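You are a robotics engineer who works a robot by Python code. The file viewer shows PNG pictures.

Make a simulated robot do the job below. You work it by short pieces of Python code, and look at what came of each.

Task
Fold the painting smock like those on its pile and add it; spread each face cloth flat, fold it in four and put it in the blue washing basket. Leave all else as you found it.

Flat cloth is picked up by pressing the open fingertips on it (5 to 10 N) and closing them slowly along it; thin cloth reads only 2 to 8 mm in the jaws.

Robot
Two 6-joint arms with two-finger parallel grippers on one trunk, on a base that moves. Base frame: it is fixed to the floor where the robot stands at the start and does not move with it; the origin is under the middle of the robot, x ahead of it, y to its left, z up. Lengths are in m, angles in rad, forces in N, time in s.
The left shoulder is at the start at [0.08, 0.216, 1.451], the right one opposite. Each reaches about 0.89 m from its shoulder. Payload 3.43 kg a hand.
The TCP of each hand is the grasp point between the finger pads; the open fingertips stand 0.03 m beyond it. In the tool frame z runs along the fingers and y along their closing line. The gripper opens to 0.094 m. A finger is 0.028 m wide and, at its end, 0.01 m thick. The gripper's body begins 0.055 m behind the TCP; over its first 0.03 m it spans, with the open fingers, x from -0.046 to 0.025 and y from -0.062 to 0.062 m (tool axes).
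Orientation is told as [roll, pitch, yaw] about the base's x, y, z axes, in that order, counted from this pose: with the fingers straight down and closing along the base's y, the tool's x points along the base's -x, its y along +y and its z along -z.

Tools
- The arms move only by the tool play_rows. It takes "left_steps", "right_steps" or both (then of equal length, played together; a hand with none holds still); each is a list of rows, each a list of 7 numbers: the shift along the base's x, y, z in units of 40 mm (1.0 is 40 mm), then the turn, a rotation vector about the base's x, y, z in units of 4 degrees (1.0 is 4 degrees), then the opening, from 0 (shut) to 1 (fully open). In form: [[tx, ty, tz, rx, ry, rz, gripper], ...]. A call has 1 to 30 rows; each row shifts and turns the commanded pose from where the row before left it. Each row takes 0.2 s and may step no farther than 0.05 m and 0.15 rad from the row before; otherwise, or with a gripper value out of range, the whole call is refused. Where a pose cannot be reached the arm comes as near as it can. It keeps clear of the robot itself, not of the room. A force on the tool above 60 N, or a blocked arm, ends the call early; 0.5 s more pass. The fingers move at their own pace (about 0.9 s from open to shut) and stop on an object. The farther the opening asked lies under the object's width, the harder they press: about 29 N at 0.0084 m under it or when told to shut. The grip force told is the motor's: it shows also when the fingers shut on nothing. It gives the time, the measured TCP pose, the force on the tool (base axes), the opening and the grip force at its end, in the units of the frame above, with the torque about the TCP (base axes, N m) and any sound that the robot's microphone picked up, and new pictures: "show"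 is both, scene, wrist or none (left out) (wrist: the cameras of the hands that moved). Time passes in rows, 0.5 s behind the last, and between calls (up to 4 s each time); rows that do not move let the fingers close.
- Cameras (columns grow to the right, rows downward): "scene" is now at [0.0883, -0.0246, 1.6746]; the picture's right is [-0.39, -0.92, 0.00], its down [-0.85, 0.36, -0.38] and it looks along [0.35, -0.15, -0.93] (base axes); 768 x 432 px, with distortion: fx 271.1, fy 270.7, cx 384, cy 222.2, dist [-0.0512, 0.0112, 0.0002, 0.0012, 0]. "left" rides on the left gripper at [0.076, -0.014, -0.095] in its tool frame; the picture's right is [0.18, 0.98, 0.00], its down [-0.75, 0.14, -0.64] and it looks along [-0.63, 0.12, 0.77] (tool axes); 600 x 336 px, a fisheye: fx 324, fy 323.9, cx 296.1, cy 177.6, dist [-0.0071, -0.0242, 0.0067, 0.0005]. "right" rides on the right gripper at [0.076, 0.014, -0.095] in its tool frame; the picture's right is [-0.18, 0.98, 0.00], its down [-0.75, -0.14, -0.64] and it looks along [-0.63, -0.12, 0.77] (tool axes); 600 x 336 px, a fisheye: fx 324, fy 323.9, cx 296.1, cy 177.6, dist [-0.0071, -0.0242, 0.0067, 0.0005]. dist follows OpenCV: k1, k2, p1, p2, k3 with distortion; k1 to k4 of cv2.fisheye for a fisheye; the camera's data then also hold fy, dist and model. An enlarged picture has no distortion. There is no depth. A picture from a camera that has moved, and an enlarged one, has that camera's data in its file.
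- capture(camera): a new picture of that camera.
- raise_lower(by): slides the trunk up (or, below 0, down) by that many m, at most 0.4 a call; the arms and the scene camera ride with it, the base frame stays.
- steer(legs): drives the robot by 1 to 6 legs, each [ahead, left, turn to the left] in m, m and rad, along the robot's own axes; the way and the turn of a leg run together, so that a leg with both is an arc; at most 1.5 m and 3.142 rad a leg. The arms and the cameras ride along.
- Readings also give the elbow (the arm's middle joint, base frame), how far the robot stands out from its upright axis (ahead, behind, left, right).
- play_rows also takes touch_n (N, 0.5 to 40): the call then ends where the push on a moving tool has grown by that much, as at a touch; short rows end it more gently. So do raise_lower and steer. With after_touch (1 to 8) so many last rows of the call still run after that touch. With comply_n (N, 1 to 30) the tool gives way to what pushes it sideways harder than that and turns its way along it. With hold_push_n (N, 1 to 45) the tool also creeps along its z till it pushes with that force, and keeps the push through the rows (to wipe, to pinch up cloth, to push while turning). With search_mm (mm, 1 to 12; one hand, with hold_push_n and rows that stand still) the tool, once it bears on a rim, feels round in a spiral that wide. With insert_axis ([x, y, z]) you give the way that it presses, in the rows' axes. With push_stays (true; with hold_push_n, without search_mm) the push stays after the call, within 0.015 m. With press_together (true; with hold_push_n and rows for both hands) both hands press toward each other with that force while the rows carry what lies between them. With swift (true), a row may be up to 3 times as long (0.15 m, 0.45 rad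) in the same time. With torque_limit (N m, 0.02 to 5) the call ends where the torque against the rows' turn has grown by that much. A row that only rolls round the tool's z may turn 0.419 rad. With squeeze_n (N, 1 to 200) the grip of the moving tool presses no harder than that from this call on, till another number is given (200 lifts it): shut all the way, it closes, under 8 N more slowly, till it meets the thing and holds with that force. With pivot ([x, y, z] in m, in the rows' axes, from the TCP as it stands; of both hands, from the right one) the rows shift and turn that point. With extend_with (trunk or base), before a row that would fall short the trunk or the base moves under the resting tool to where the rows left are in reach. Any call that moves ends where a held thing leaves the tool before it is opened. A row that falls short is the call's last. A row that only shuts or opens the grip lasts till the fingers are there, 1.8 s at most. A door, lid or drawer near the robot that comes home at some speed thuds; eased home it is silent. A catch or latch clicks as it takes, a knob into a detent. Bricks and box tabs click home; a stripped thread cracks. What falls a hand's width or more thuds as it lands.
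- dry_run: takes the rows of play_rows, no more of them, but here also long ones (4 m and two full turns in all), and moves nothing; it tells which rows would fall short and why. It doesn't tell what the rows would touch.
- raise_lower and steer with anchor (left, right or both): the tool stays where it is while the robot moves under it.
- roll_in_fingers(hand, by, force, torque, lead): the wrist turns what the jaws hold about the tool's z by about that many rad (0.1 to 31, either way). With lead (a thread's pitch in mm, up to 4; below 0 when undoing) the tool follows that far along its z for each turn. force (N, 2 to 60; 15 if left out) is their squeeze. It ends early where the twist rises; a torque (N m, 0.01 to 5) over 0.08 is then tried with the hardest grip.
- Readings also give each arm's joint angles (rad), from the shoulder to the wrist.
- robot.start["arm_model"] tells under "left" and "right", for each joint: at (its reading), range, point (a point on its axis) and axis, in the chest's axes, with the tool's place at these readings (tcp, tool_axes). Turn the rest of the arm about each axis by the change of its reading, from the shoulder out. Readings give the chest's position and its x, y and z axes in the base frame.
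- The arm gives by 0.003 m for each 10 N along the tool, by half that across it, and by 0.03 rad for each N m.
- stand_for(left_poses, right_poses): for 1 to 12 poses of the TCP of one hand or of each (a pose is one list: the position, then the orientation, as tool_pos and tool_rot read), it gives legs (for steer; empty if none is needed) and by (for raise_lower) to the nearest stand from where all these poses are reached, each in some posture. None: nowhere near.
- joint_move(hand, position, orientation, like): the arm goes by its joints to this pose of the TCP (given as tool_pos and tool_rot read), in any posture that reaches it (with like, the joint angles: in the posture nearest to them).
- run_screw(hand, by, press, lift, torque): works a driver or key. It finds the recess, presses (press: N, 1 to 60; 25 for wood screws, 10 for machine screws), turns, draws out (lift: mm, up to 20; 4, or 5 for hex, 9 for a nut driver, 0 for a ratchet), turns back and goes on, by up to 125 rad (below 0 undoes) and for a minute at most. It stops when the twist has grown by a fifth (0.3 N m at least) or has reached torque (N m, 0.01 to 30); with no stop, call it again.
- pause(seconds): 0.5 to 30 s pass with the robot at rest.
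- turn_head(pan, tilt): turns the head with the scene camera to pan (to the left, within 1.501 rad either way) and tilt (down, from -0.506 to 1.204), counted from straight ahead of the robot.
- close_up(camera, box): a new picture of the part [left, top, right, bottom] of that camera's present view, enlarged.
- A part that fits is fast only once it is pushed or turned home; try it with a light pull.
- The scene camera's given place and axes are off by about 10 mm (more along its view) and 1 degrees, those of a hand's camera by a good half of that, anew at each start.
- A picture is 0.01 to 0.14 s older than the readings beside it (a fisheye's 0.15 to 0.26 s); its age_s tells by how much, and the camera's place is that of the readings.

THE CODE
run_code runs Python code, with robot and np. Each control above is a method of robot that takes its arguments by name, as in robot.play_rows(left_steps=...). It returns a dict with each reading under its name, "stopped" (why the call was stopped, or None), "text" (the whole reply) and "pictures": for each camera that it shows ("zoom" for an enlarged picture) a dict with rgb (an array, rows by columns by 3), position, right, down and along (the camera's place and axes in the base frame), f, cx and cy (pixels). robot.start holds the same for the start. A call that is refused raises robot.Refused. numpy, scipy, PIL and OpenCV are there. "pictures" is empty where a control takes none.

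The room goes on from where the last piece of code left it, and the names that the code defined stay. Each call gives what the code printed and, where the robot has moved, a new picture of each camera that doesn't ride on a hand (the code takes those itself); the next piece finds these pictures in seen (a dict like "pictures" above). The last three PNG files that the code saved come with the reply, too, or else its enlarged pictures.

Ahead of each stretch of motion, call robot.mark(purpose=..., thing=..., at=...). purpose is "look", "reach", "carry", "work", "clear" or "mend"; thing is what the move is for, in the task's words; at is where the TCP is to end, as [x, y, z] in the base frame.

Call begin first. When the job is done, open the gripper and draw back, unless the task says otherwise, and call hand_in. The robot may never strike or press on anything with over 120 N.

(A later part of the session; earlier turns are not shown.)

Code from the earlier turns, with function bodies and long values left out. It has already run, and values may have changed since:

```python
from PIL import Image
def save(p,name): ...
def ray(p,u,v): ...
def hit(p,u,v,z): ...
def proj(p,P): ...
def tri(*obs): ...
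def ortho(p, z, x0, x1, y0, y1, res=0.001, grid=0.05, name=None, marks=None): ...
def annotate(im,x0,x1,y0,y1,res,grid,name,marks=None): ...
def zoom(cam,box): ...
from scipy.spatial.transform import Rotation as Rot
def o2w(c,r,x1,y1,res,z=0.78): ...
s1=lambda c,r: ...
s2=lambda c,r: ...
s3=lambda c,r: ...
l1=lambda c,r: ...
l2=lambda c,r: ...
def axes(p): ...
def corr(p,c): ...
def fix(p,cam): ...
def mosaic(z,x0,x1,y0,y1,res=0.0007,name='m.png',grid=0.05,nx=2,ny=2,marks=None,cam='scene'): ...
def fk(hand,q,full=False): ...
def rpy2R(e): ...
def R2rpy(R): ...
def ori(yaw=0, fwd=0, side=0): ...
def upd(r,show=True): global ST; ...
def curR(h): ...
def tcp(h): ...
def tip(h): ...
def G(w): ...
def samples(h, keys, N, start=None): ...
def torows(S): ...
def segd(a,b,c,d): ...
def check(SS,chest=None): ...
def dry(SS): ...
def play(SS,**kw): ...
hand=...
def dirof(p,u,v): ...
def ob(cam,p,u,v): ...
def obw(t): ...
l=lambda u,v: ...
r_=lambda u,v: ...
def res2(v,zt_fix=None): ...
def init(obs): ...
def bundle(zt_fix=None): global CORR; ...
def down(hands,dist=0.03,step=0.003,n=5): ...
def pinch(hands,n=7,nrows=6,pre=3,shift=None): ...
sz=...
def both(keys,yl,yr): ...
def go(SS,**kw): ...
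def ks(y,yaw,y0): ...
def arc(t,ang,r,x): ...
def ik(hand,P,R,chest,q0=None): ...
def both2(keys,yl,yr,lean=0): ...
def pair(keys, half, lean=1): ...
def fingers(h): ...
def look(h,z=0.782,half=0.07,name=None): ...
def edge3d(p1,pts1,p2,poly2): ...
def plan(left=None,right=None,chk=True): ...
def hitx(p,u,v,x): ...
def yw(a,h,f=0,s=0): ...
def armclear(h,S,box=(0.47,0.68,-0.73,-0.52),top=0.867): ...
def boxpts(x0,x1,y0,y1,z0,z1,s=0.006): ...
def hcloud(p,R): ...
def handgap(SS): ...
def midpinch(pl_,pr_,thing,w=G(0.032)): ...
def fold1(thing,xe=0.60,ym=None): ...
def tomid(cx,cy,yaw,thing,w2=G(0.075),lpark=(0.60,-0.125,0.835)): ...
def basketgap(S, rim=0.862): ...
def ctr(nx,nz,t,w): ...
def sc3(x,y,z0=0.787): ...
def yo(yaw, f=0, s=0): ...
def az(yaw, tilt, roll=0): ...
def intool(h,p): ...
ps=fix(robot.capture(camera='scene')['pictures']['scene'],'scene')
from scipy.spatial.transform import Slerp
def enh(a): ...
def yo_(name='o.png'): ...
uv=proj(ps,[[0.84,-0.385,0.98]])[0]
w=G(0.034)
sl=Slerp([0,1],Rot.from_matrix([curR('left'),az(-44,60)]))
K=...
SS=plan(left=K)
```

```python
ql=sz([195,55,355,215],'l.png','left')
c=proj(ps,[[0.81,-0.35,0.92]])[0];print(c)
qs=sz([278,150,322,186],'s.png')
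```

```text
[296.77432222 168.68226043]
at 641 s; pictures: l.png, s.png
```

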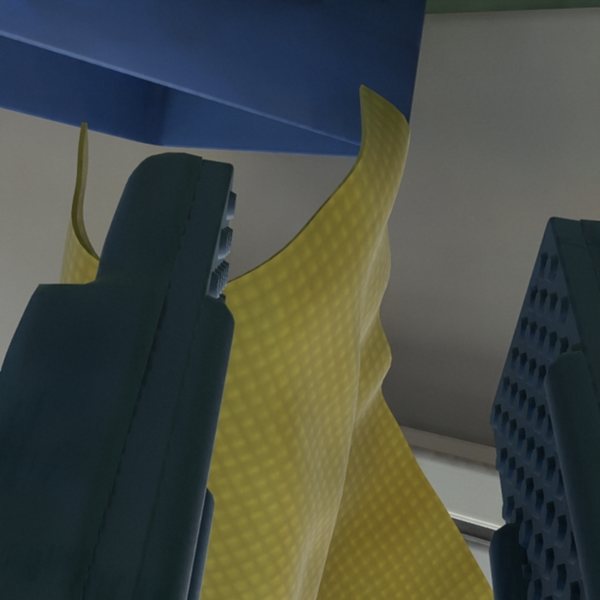

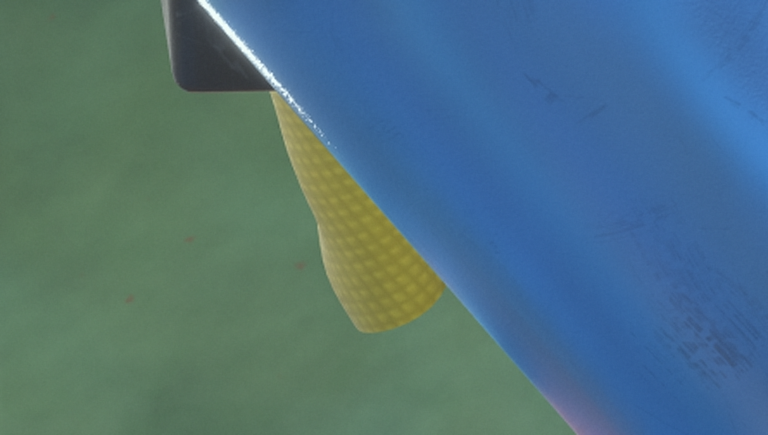

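```python
w=G(0.032)
sl=Slerp([0,1],Rot.from_matrix([curR('left'),ori(-90,17)]))
L=[(4,[0.715,-0.235,0.925],sl(0.25).as_matrix(),w),(9,[0.72,-0.165,0.90],sl(0.7).as_matrix(),w),(14,[0.745,-0.125,0.875],ori(-90,17),w)]
R_=[(5,[0.845,-0.37,1.025],ori(0,38),0),(8,[0.825,-0.355,0.982],ori(0,35),0),(13,[0.745,-0.345,0.905],ori(0,27),0),(18,[0.665,-0.34,0.832],ori(0,20),0),(21,[0.63,-0.34,0.806],ori(0,16),0)]
SS=plan(left=L,right=R_);handgap(SS)
robot.mark(purpose='mend',thing='yellow face cloth',at=[0.622,-0.34,0.835])
go(SS)
im,zz=mosaic(0.785,0.55,0.95,-0.50,-0.15,0.0005,'m.png',0.05)
pr=fix(hand('right',name='r.png'),'right');pl=fix(hand('left',name='l.png'),'left')
```

```text
left max step 0.015 m 0.121 rad unreached [] camlow 0.901 q [ 0.15  0.14  0.    2.05  0.05 -1.89 -1.7 ]
right max step 0.023 m 0.047 rad unreached [] camlow 0.880 q [-0.82  0.07  0.    1.9  -0.21 -1.77  0.76]
arm axes gap min 0.197 at 21
hand gap min 0.094 at 16
every row is in reach
t 645.1 stopped: None
  left tip [ 0.7446 -0.125   0.8742] rpy [ 17.2   0.2 -90.1] F [1.1, -0.6, 1.0] w 0.0333 gf 0.1
  right tip [ 0.6298 -0.3403  0.8057] rpy [ -0.3 -16.1   0.3] F [3.0, -0.7, 1.3] w 0.0021 gf 28.1
at 645 s; pictures: scene, m.png, r.png, l.png
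```

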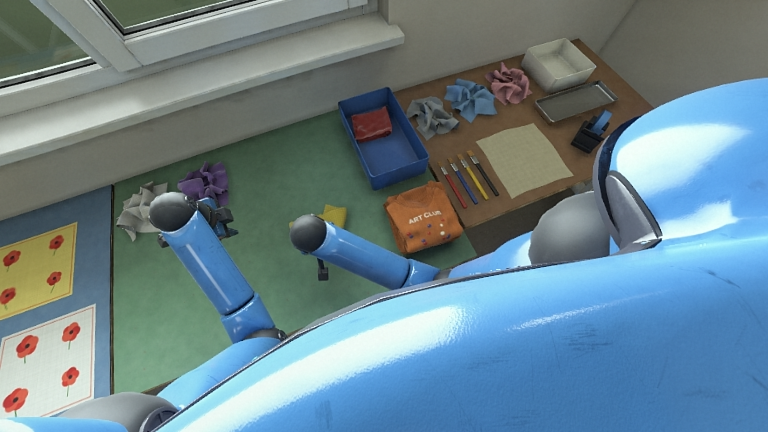

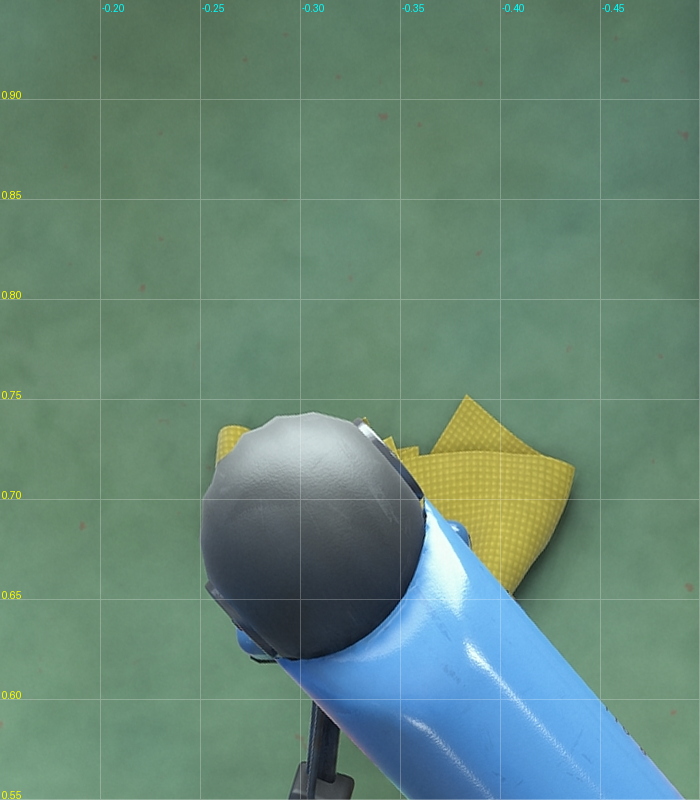

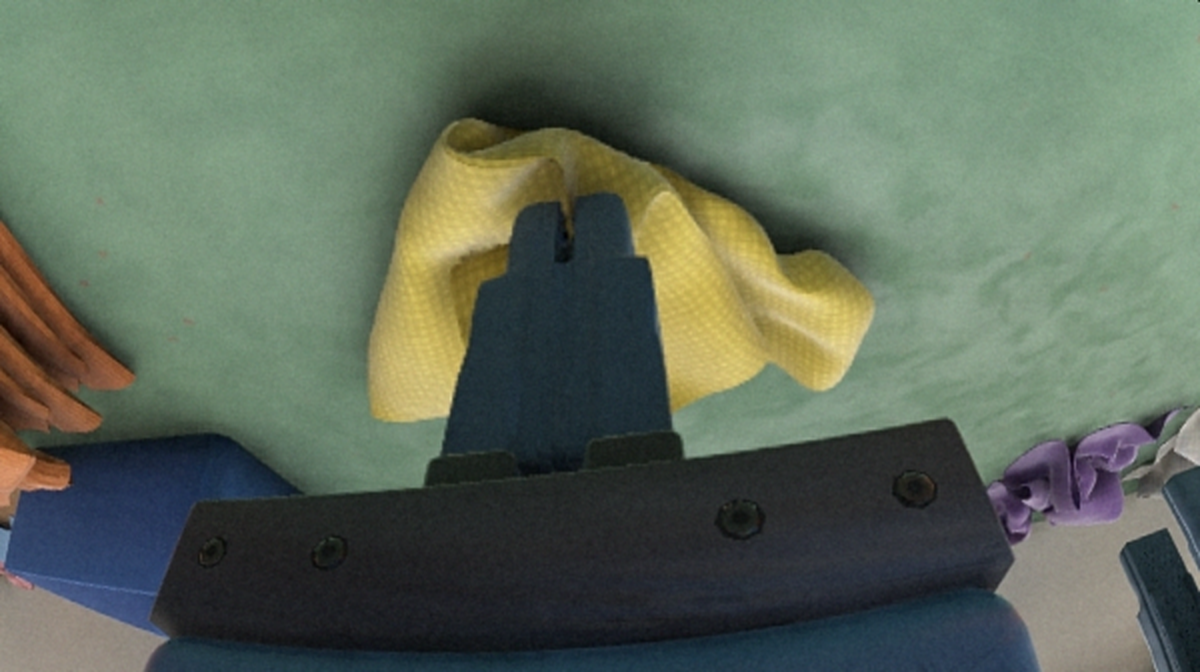

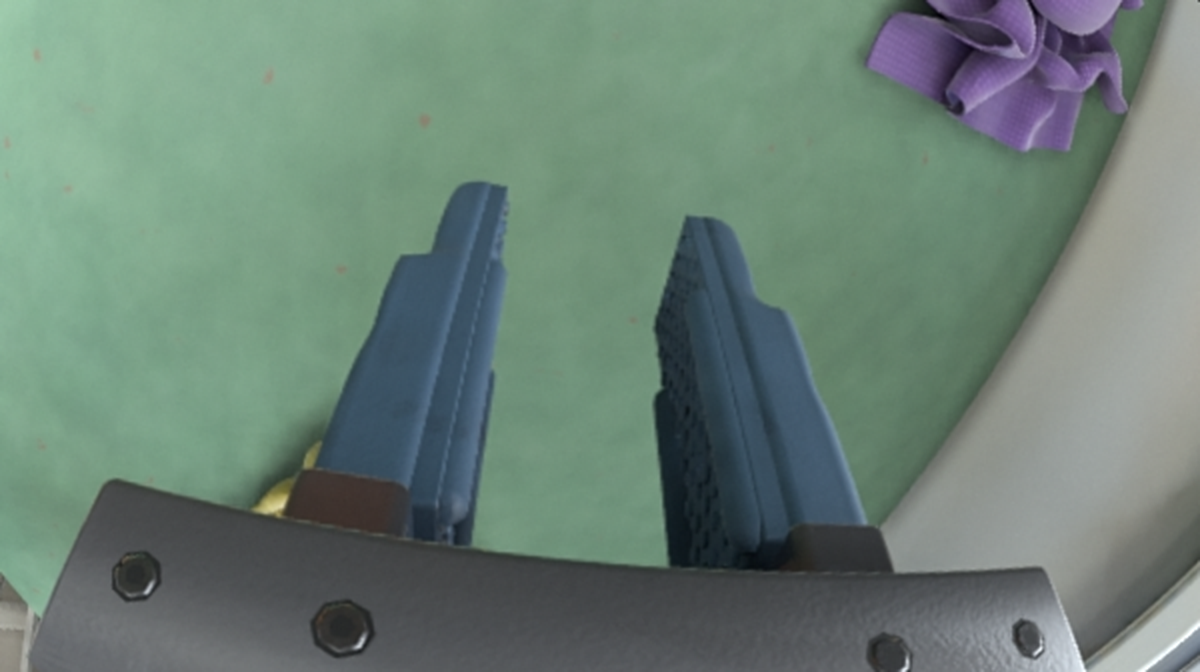

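```python
w=G(0.032)
R_=[(3,[0.628,-0.34,0.81],ori(0,16),w),(7,[0.625,-0.35,0.855],ori(18,18),w),(12,[0.67,-0.42,0.875],ori(55,19),w),(17,[0.735,-0.455,0.875],ori(90,17),w)]
SS=plan(right=R_);handgap(SS);basketgap(SS['right'])
r=dry(SS)
```

```text
left max step 0.000 m 0.000 rad unreached [] camlow 0.969 q [ 0.15  0.13  0.    2.05  0.04 -1.88 -1.7 ]
right max step 0.021 m 0.144 rad unreached [] camlow 0.880 q [-0.42  0.18  0.    1.98 -0.12 -1.89 -1.21]
arm axes gap min 0.196 at 0
hand gap min 0.103 at 6
hand to basket/sill min 0.073 at 19
every row is in reach
at 645 s; pictures: scene
```

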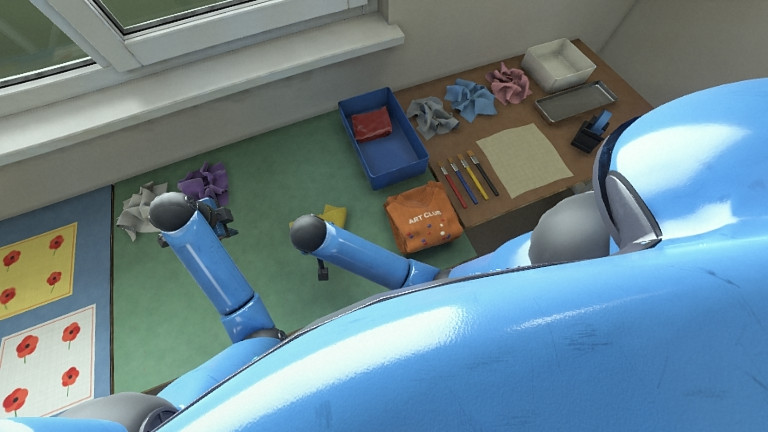

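```python
robot.mark(purpose='mend',thing='yellow face cloth',at=[0.726,-0.455,0.904])
play(SS)
im,zz=mosaic(0.785,0.58,0.80,-0.46,-0.22,0.0003,'m.png',0.02)
pr=fix(hand('right',name='r.png'),'right')
```

```text
t 649.3 stopped: None
  left tip [ 0.7445 -0.1251  0.8742] rpy [ 17.2   0.2 -90.1] F [1.0, -0.7, 0.7] w 0.0333 gf 0.1
  right tip [ 0.736  -0.4549  0.8756] rpy [-16.8   0.1  89.9] F [2.2, 1.1, 1.2] w 0.032 gf 0.0
at 649 s; pictures: scene, m.png, r.png
```

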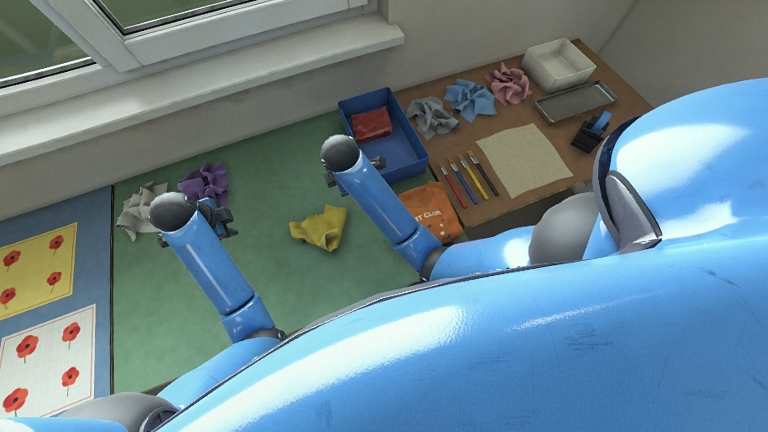

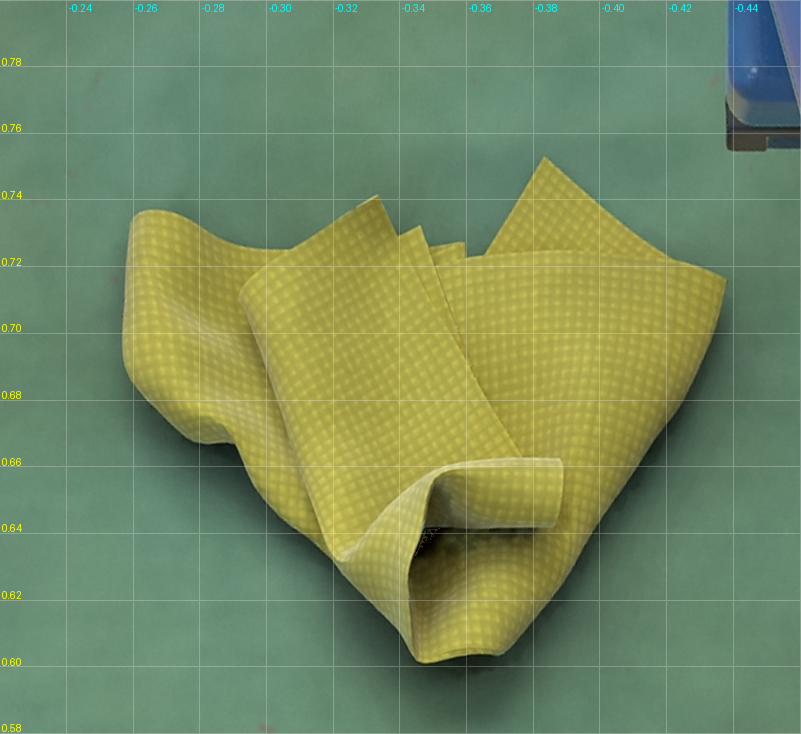

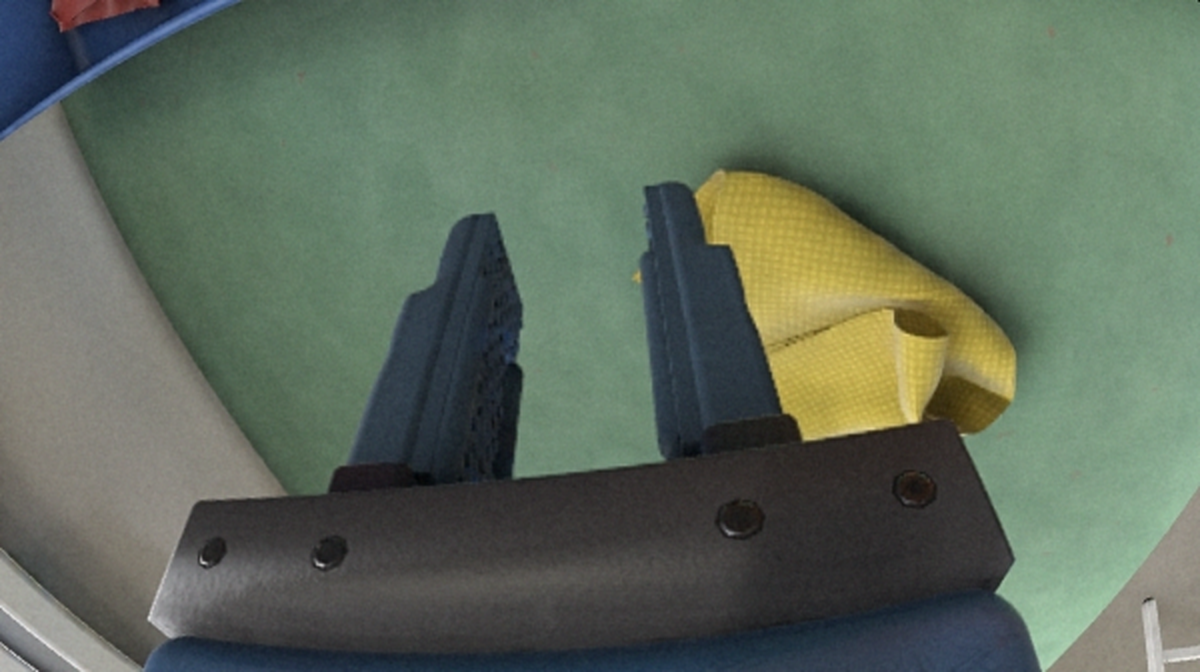

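```python
w=G(0.032)
R_=[(4,[0.744,-0.405,0.832],ori(95,8),w),(7,[0.7465,-0.384,0.802],ori(98,0),w),(9,[0.7465,-0.382,0.789],yo(98,-2.5),w)]
SS=plan(right=R_);handgap(SS)
robot.mark(purpose='reach',thing='yellow face cloth',at=[0.747,-0.382,0.812])
go(SS)
p=look('right',z=0.782,half=0.06);Image.fromarray(p['rgb']).resize((1200,672),Image.LANCZOS).save('r.png')
```

```text
left max step 0.000 m 0.000 rad unreached [] camlow 0.969 q [ 0.15  0.13  0.    2.05  0.04 -1.88 -1.7 ]
right max step 0.022 m 0.058 rad unreached [] camlow 0.889 q [-0.48  0.42  0.    1.38  0.02 -1.85 -1.23]
arm axes gap min 0.258 at 9
hand gap min 0.140 at 7
every row is in reach
t 651.6 stopped: None
  left tip [ 0.7446 -0.1251  0.8741] rpy [ 17.2   0.2 -90.1] F [1.2, -0.6, 1.0] w 0.0333 gf 0.0
  right tip [ 0.7458 -0.3826  0.789 ] rpy [ 2.4  0.  98. ] F [1.8, 0.3, 1.9] w 0.032 gf 0.1
at 652 s; pictures: scene, or.png, r.png
```

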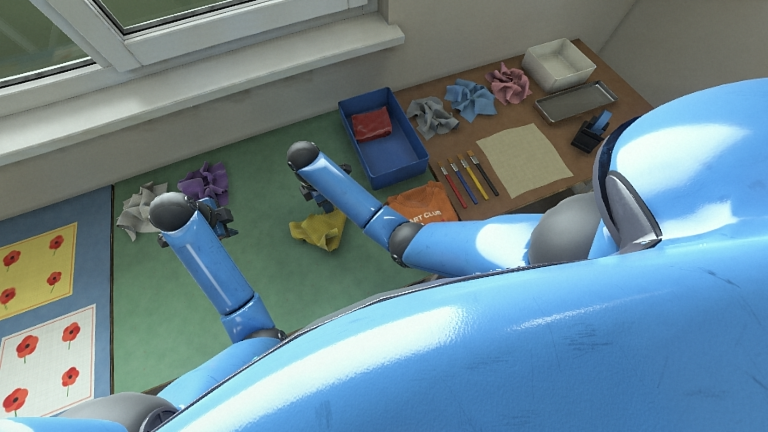

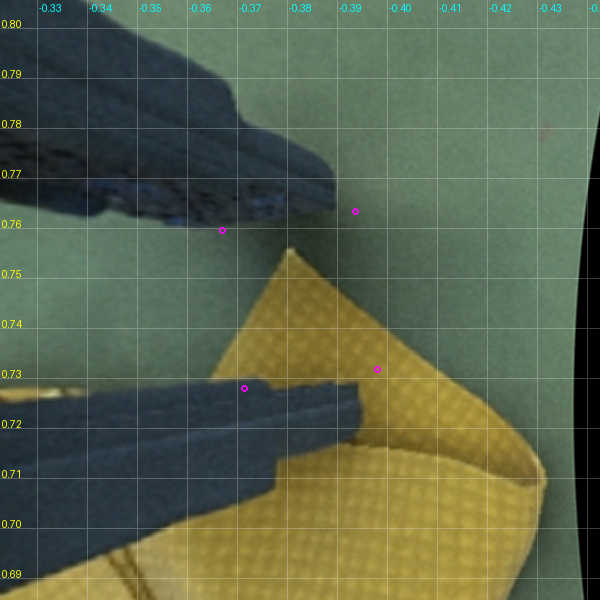

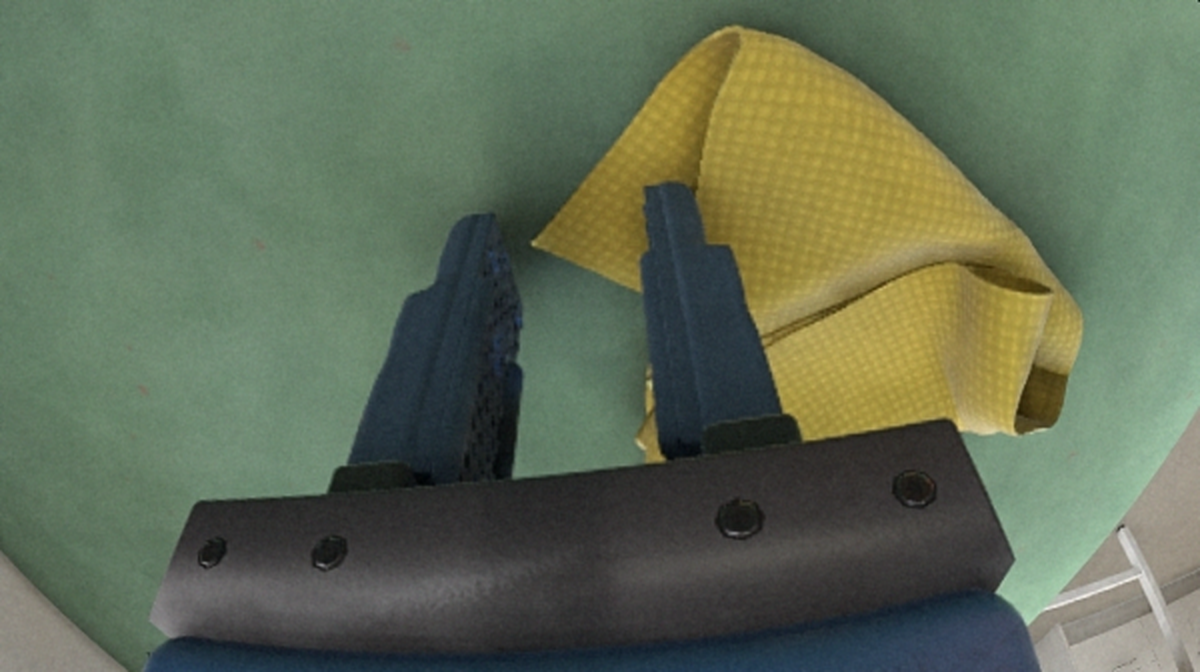

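```python
SS=plan(right=[(2,[0.7485,-0.3825,0.7845],yo(98,-2.5),w)]);play(SS)
robot.mark(purpose='work',thing='yellow face cloth',at=[0.75,-0.382,0.812])
pinch(['right'],n=7,nrows=5,pre=2)
pr=fix(hand('right',name='r.png'),'right')
```

```text
left max step 0.000 m 0.000 rad unreached [] camlow 0.969 q [ 0.15  0.13  0.    2.05  0.04 -1.88 -1.7 ]
right max step 0.003 m 0.001 rad unreached [] camlow 0.884 q [-0.48  0.42  0.    1.36  0.02 -1.83 -1.23]
arm axes gap min 0.258 at 0
t 652.4 stopped: None
  left tip [ 0.7446 -0.1251  0.8742] rpy [ 17.2   0.2 -90.1] F [1.1, -0.5, 1.1] w 0.0333 gf 0.1
  right tip [ 0.7483 -0.3824  0.7846] rpy [ 2.4  0.  98. ] F [1.2, -0.7, 2.3] w 0.032 gf 0.1
t 655.1 stopped: None
  left tip [ 0.7442 -0.1252  0.8744] rpy [ 17.2   0.2 -90.1] F [1.0, -0.4, 0.8] w 0.0333 gf 0.1
  right tip [ 0.749  -0.3819  0.7817] rpy [ 2.4 -0.1 98. ] F [0.6, -0.6, 6.3] w 0.0018 gf 29.0
at 655 s; pictures: scene, r.png
```

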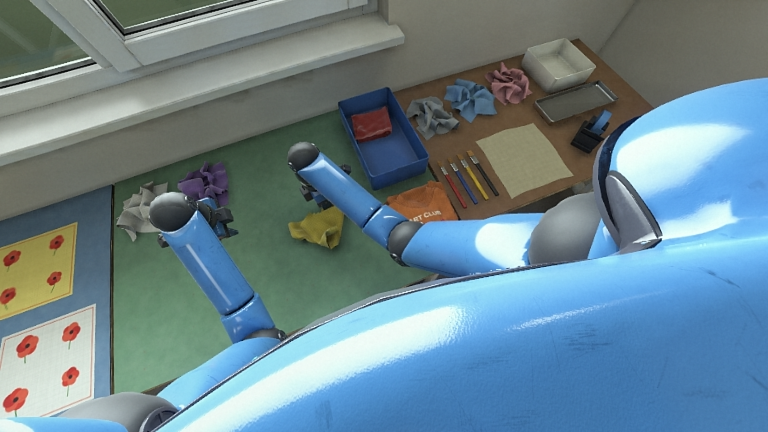

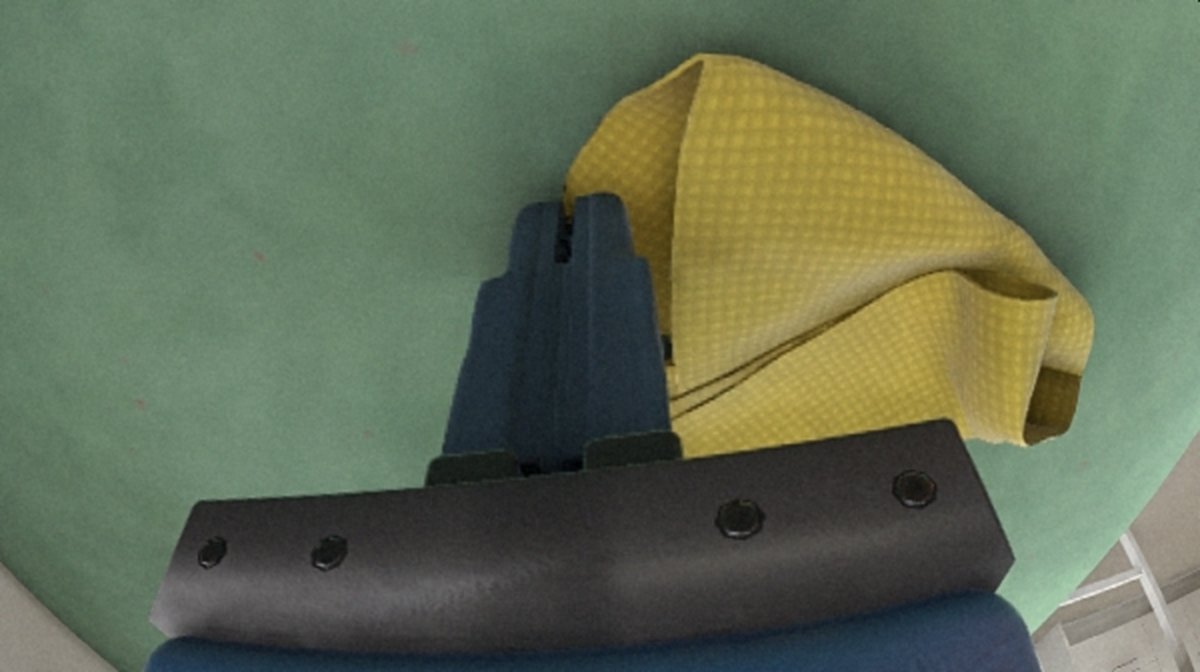

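```python
w=G(0.034)
sl=Slerp([0,1],Rot.from_matrix([curR('left'),az(-44,60)]))
L=[(6,[0.74,-0.14,0.89],sl(0.2).as_matrix(),w),(13,[0.74,-0.195,0.93],sl(0.65).as_matrix(),w),(20,[0.755,-0.255,0.955],az(-44,60),w)]
R_=[(3,[0.752,-0.382,0.82],ori(96,7),0),(8,[0.775,-0.378,0.925],ori(92,27),0),(14,[0.82,-0.372,1.06],ori(90,44),0),(20,[0.855,-0.37,1.16],ori(90,54),0)]
SS=plan(left=L,right=R_);handgap(SS)
robot.mark(purpose='work',thing='yellow face cloth',at=[0.831,-0.37,1.178])
go(SS)
pr=fix(hand('right',name='r.png'),'right');pl=fix(hand('left',name='l.png'),'left')
uv=proj(ps,[[0.84,-0.35,0.96]])[0]
qs2=sz([uv[0]-66,uv[1]-44,uv[0]+66,uv[1]+52],'s.png')
```

```text
left max step 0.011 m 0.088 rad unreached [] camlow 0.927 q [ 0.22 -0.06  0.    2.19  0.82 -1.43 -0.8 ]
right max step 0.024 m 0.076 rad unreached [] camlow 0.881 q [-0.6   0.64  0.    2.02 -0.49 -1.78 -1.3 ]
arm axes gap min 0.247 at 11
hand gap min 0.128 at 12
every row is in reach
t 659.5 stopped: None
  left tip [ 0.7556 -0.2544  0.9553] rpy [ -0.4 -59.9 -43.4] F [-0.2, 1.5, -0.9] w 0.0333 gf 0.0
  right tip [ 0.8543 -0.3702  1.1576] rpy [-53.9  -0.2  89.8] F [2.2, 0.0, -0.2] w 0.0018 gf 28.9
at 662 s; pictures: scene, r.png, l.png, s.png
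```

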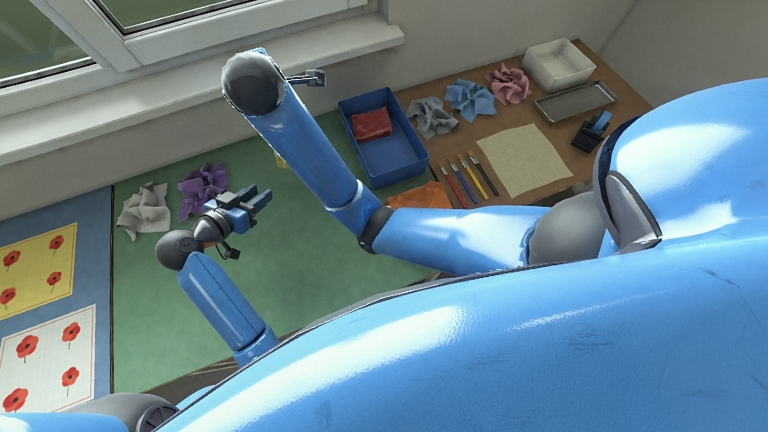

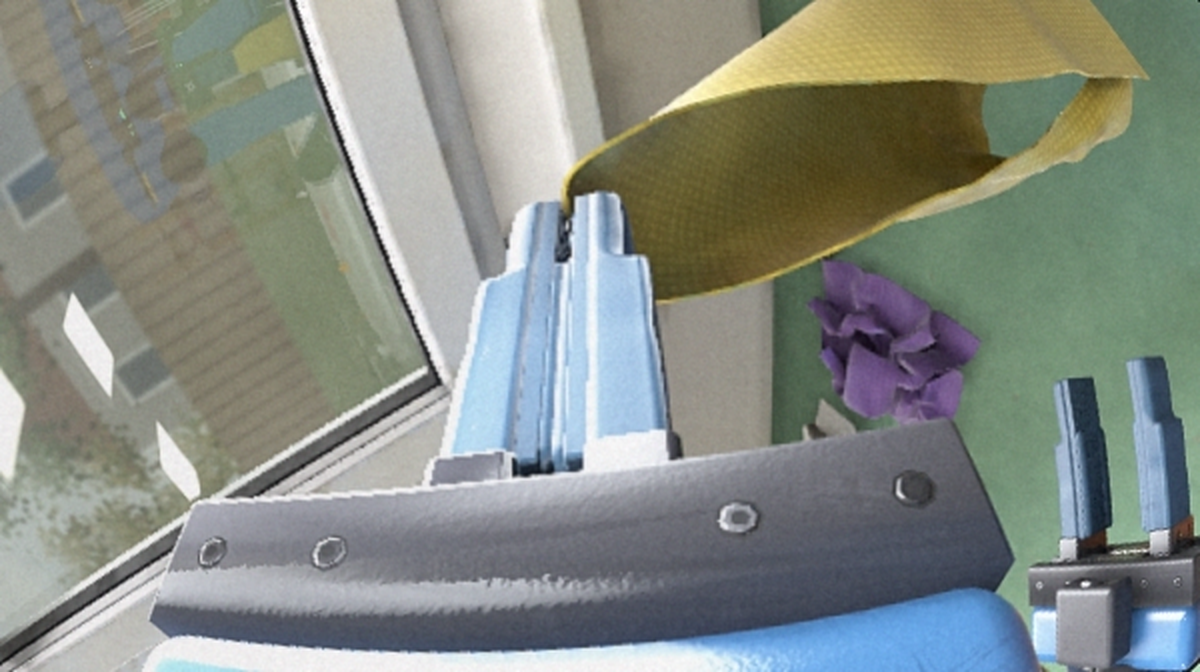

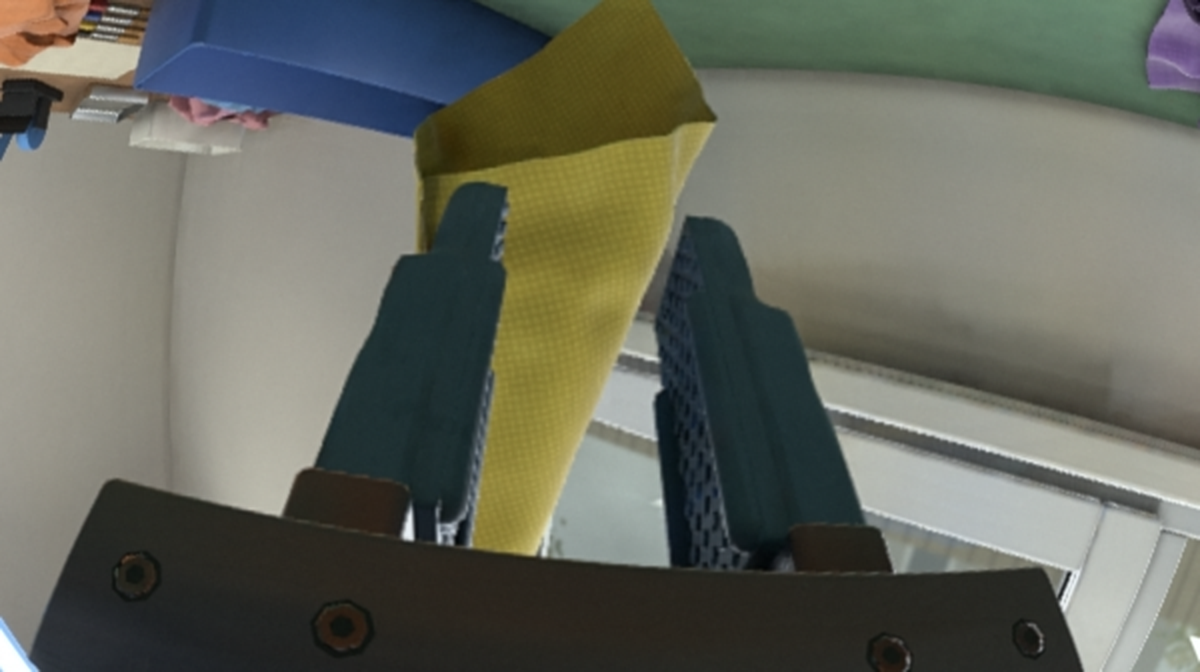

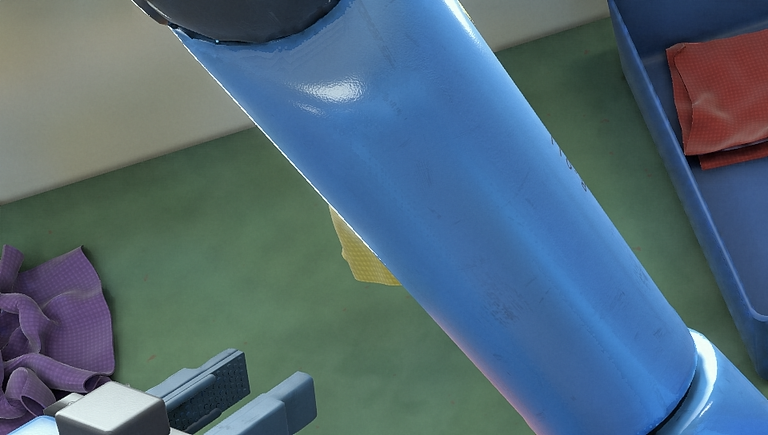

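```python
qr=sz([470,0,600,120],'r.png','right');ql=sz([185,35,300,150],'l.png','left')
qs=sz([266,146,302,176],'s.png')
```

```text
at 664 s; pictures: r.png, l.png, s.png
```

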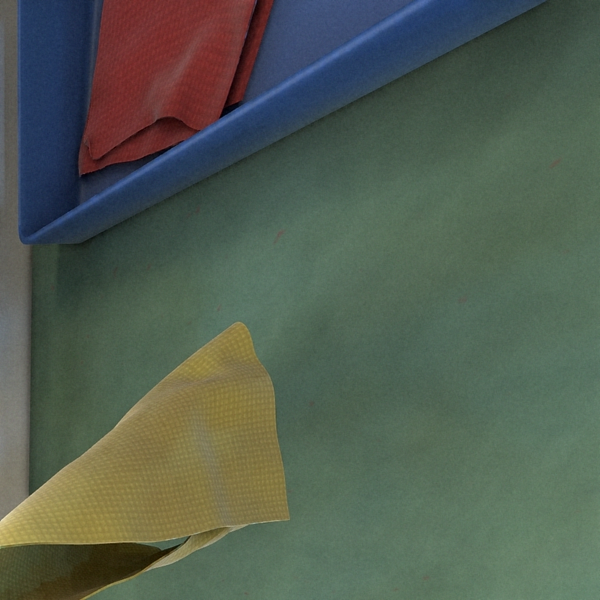

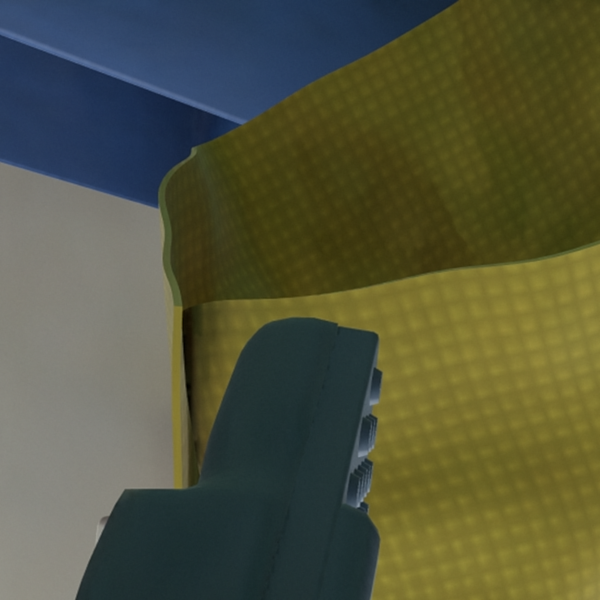

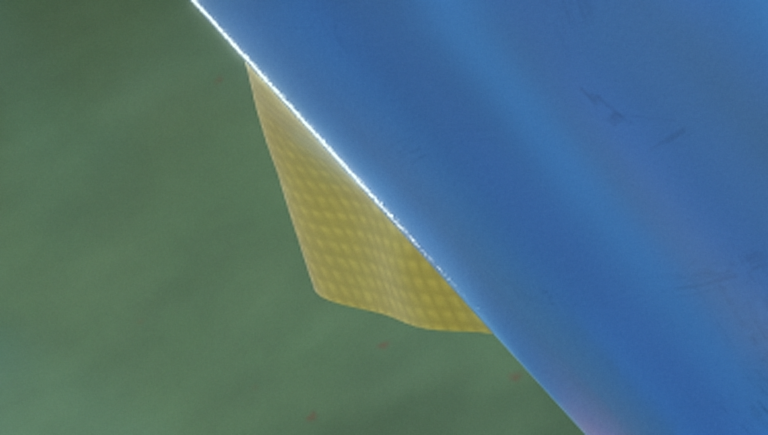

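```python
L=[(10,[0.725,-0.235,0.885],az(-44,60),w)]
R_=[(3,[0.85,-0.372,1.128],ori(90,51),0),(7,[0.815,-0.378,1.09],ori(90,48),0),(10,[0.785,-0.382,1.075],ori(90,48),0)]
SS=plan(left=L,right=R_);handgap(SS)
robot.mark(purpose='work',thing='yellow face cloth',at=[0.763,-0.382,1.095])
go(SS)
pr=fix(hand('right',name='r.png'),'right');pl=fix(hand('left',name='l.png'),'left')
uv=proj(ps,[[0.80,-0.35,0.87]])[0]
qs2=sz([uv[0]-66,uv[1]-44,uv[0]+66,uv[1]+52],'s.png')
```

```text
left max step 0.012 m 0.001 rad unreached [] camlow 0.857 q [ 0.31 -0.2   0.    2.08  0.9  -1.34 -1.04]
right max step 0.014 m 0.021 rad unreached [] camlow 1.134 q [-0.66  0.4   0.    2.18 -0.49 -1.83 -1.23]
arm axes gap min 0.277 at 2
hand gap min 0.149 at 2
every row is in reach
t 666.1 stopped: None
  left tip [ 0.7245 -0.2355  0.8852] rpy [  0.6 -59.8 -44.5] F [0.1, 0.3, 3.2] w 0.0333 gf 0.2
  right tip [ 0.7855 -0.3822  1.0748] rpy [-48.3   0.   90.3] F [3.2, 0.0, 1.8] w 0.0018 gf 28.7
at 667 s; pictures: scene, r.png, l.png, s.png
```

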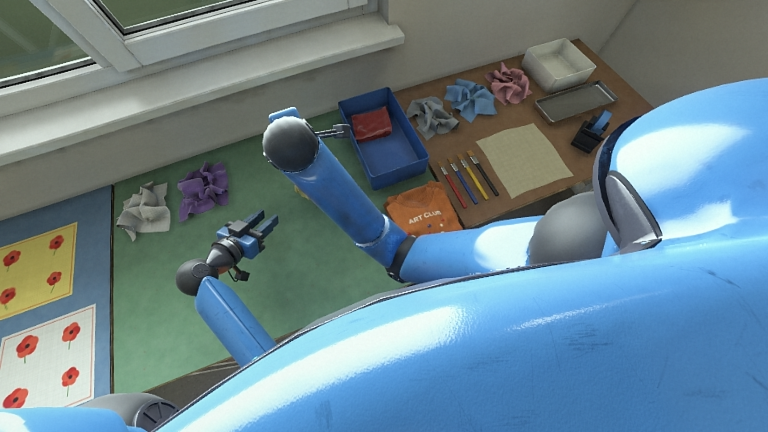

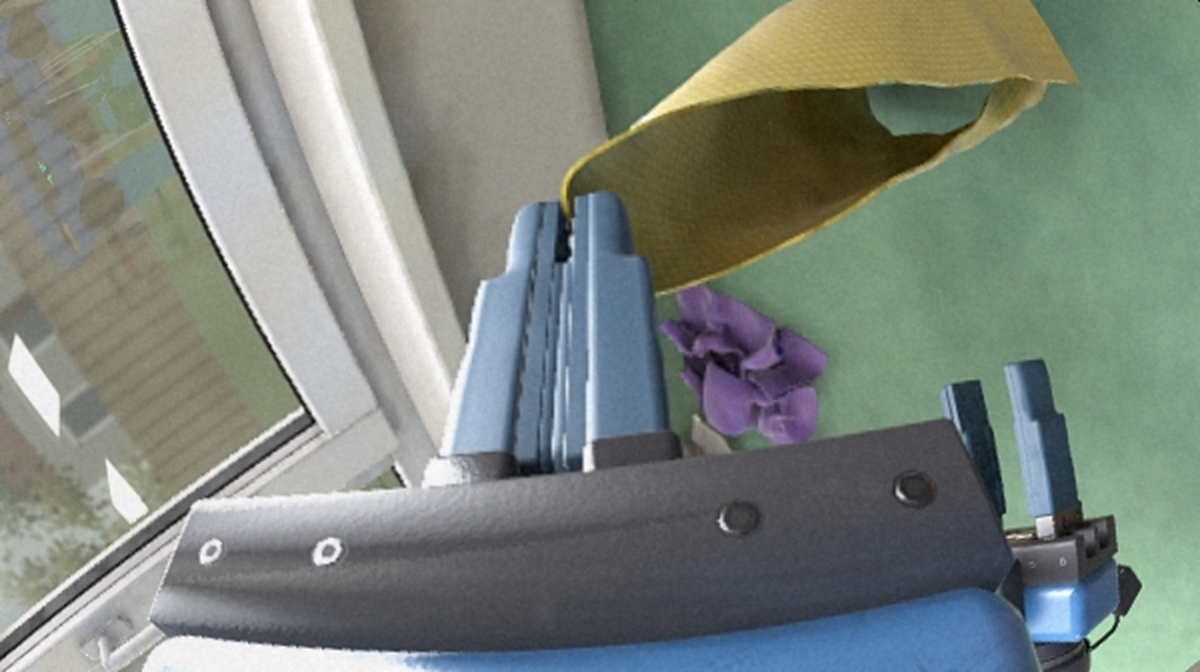

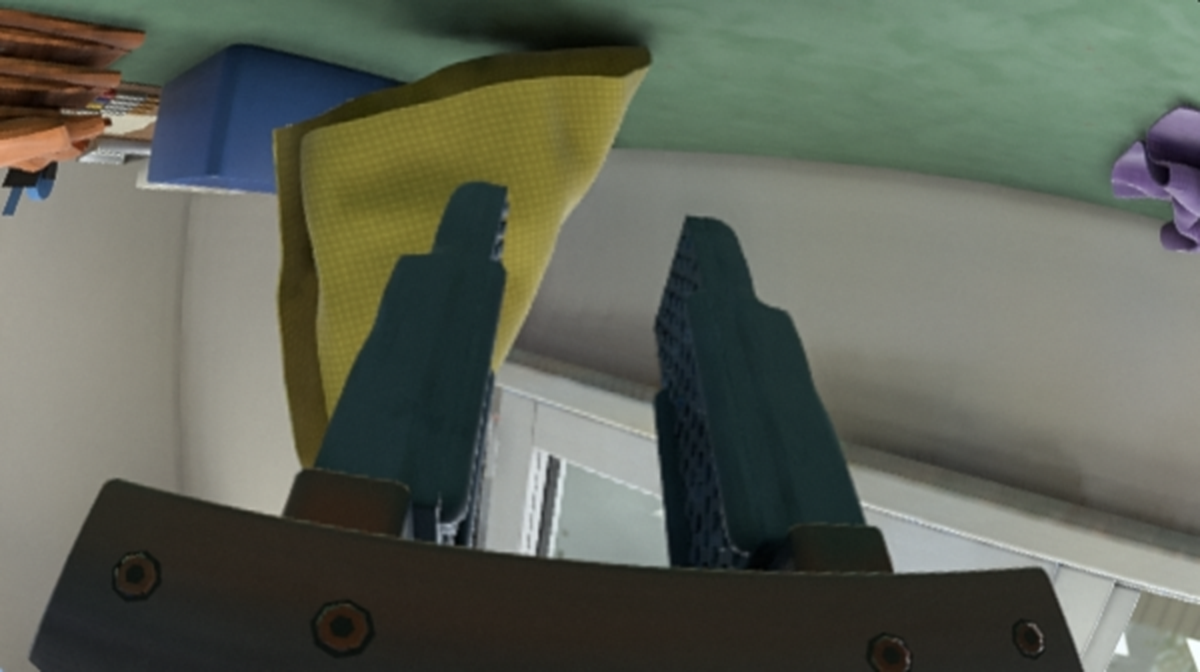

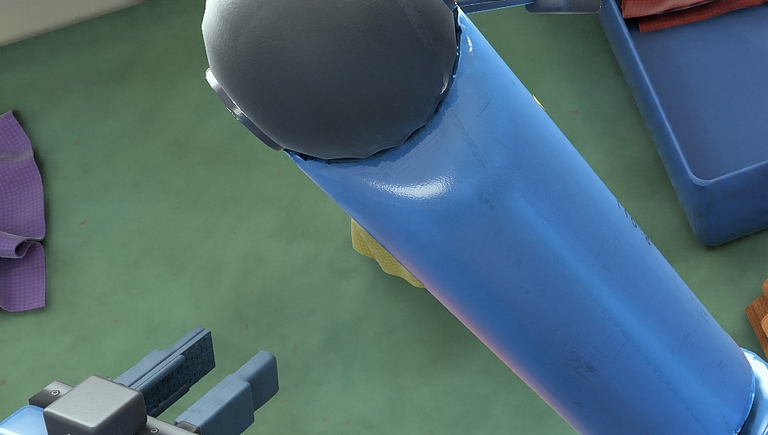

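```python
qr=sz([470,0,570,90],'r.png','right');ql=sz([115,35,215,135],'l.png','left')
pr=fix(hand('right'),'right');pl=fix(hand('left'),'left')
```

```text
at 667 s; pictures: r.png, l.png
```

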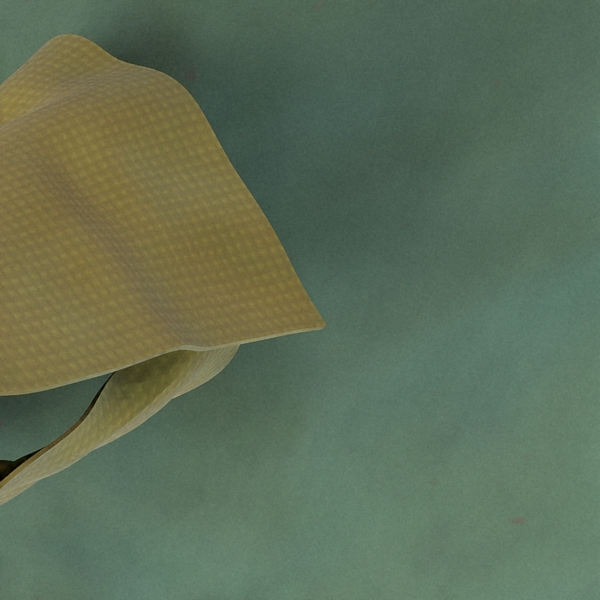

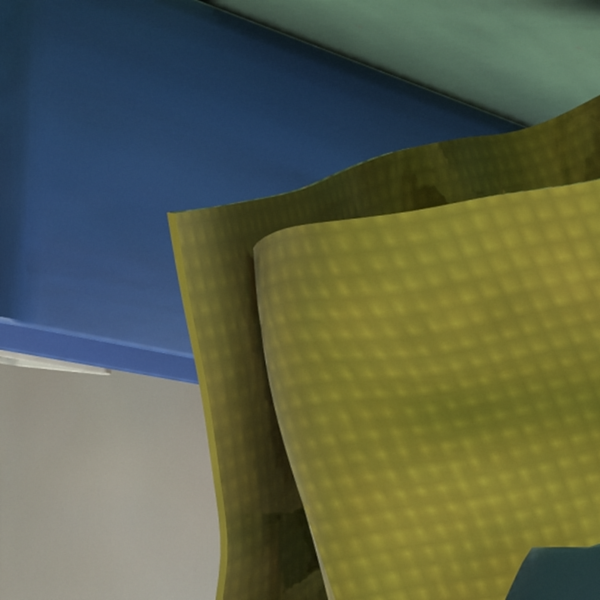

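```python
Rr=tri((qr,325,326),(ql,168,212));print('R',Rr)
print('curl',tri((qr,238,346),(ql,256,245)))
print('edge up');edge3d(ql,[(190,330),(215,470),(222,580)],qr,[(325,326),(238,344),(180,350),(110,374),(0,395)])
print('bottom edge');edge3d(ql,[(240,203),(300,188),(400,153),(530,128)],qr,[(325,326),(270,225),(225,150),(190,90),(160,70),(110,58),(70,35)])
```

```text
R (array([ 0.7144, -0.3806,  0.8526]), [0.0003, 0.0003])
curl (array([ 0.728, -0.377,  0.855]), [0.0027, 0.0027])
edge up
(190, 330) (array([ 0.719 , -0.3827,  0.8683]), [0.0001, 0.0001])
(215, 470) (array([ 0.7249, -0.3855,  0.8886]), [0.0, 0.0])
(222, 580) (array([ 0.7286, -0.3892,  0.9062]), [0.0001, 0.0001])
bottom edge
(240, 203) (array([ 0.7324, -0.399 ,  0.8458]), [0.0, 0.0])
(300, 188) (array([ 0.7501, -0.4159,  0.8379]), [0.0001, 0.0001])
(400, 153) (array([ 0.7803, -0.4373,  0.8219]), [0.0001, 0.0001])
(530, 128) (array([ 0.8124, -0.4462,  0.8051]), [0.0028, 0.0028])
at 667 s; pictures: none, as the robot has not moved
```

```python
print([j['range'] for j in robot.start['arm_model']['right']['joints']] if 'joints' in robot.start['arm_model']['right'] else robot.start['arm_model']['right'])
Rg=az(-45,60);Rc=np.array(Rr[0])
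# corner 11 mm inside the tips, 6 mm toward the camera side of the pad
tg=Rc+0.011*Rg[:,2]-0.007*Rg[:,0]
print(tg)
pre=tg-0.028*Rg[:,2]
SS=plan(left=[(4,[0.69,-0.295,0.88],Rg,G(0.024)),(8,pre+np.array([0,0,-0.004]),Rg,G(0.022))]);handgap(SS)
robot.mark(purpose='reach',thing='yellow face cloth',at=(tg-0.03*Rg[:,2]).round(3).tolist())
go(SS)
qr=sz([470,0,600,120],'r.png','right');ql=sz([220,50,380,190],'l.png','left')
```

```text
{'at': [0.19094, -0.12497, 0.0, 2.11447, -0.00035, -1.98723, -0.19268], 'range': [[-1.8675, 1.8675], [-1.15192, 2.16421], [0.0, 0.0], [0.03491, 2.56563], [-2.86234, 2.86234], [-2.00713, 2.00713], [-3.00197, 3.00197]], 'point': [[0.0797, -0.2156, 0.1021], [0.0797, -0.2156, 0.0002], [0.0665, -0.213, -0.1077], [0.0715, -0.214, -0.364], [0.1775, -0.2345, -0.3565], [0.3711, -0.2719, -0.2686], [0.3713, -0.272, -0.3386]], 'axis': [[0.0002, 0.0, -1.0], [-0.1897, -0.9818, 0.0], [0.0, 0.0, 0.0], [-0.1897, -0.9818, 0.0], [0.8969, -0.1733, 0.4068], [-0.1899, -0.9818, 0.0004], [0.0024, -0.0008, -1.0]], 'slides': [False, False, False, False, False, False, False], 'tcp': [0.3716, -0.2721, -0.4736], 'tool_axes': [[-1.0, -0.0017, -0.0024], [-0.0017, 1.0, -0.0008], [0.0024, -0.0008, -1.0]]}
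[ 0.72361097 -0.38981097  0.85316218]
left max step 0.027 m 0.006 rad unreached [] camlow 0.835 q [-0.19 -0.28  0.    2.08  0.64 -0.95 -0.73]
right max step 0.000 m 0.000 rad unreached [] camlow 1.133 q [-0.65  0.4   0.    2.19 -0.48 -1.82 -1.23]
arm axes gap min 0.241 at 8
hand gap min 0.110 at 8
every row is in reach
t 669.4 stopped: None
  left tip [ 0.7067 -0.3723  0.8625] rpy [  0.  -60.2 -45.3] F [0.9, 1.1, 1.4] w 0.0213 gf 0.2
  right tip [ 0.7853 -0.3823  1.075 ] rpy [-48.3   0.   90.3] F [3.1, 0.0, 1.8] w 0.0018 gf 29.3
at 669 s; pictures: scene, r.png, l.png
```

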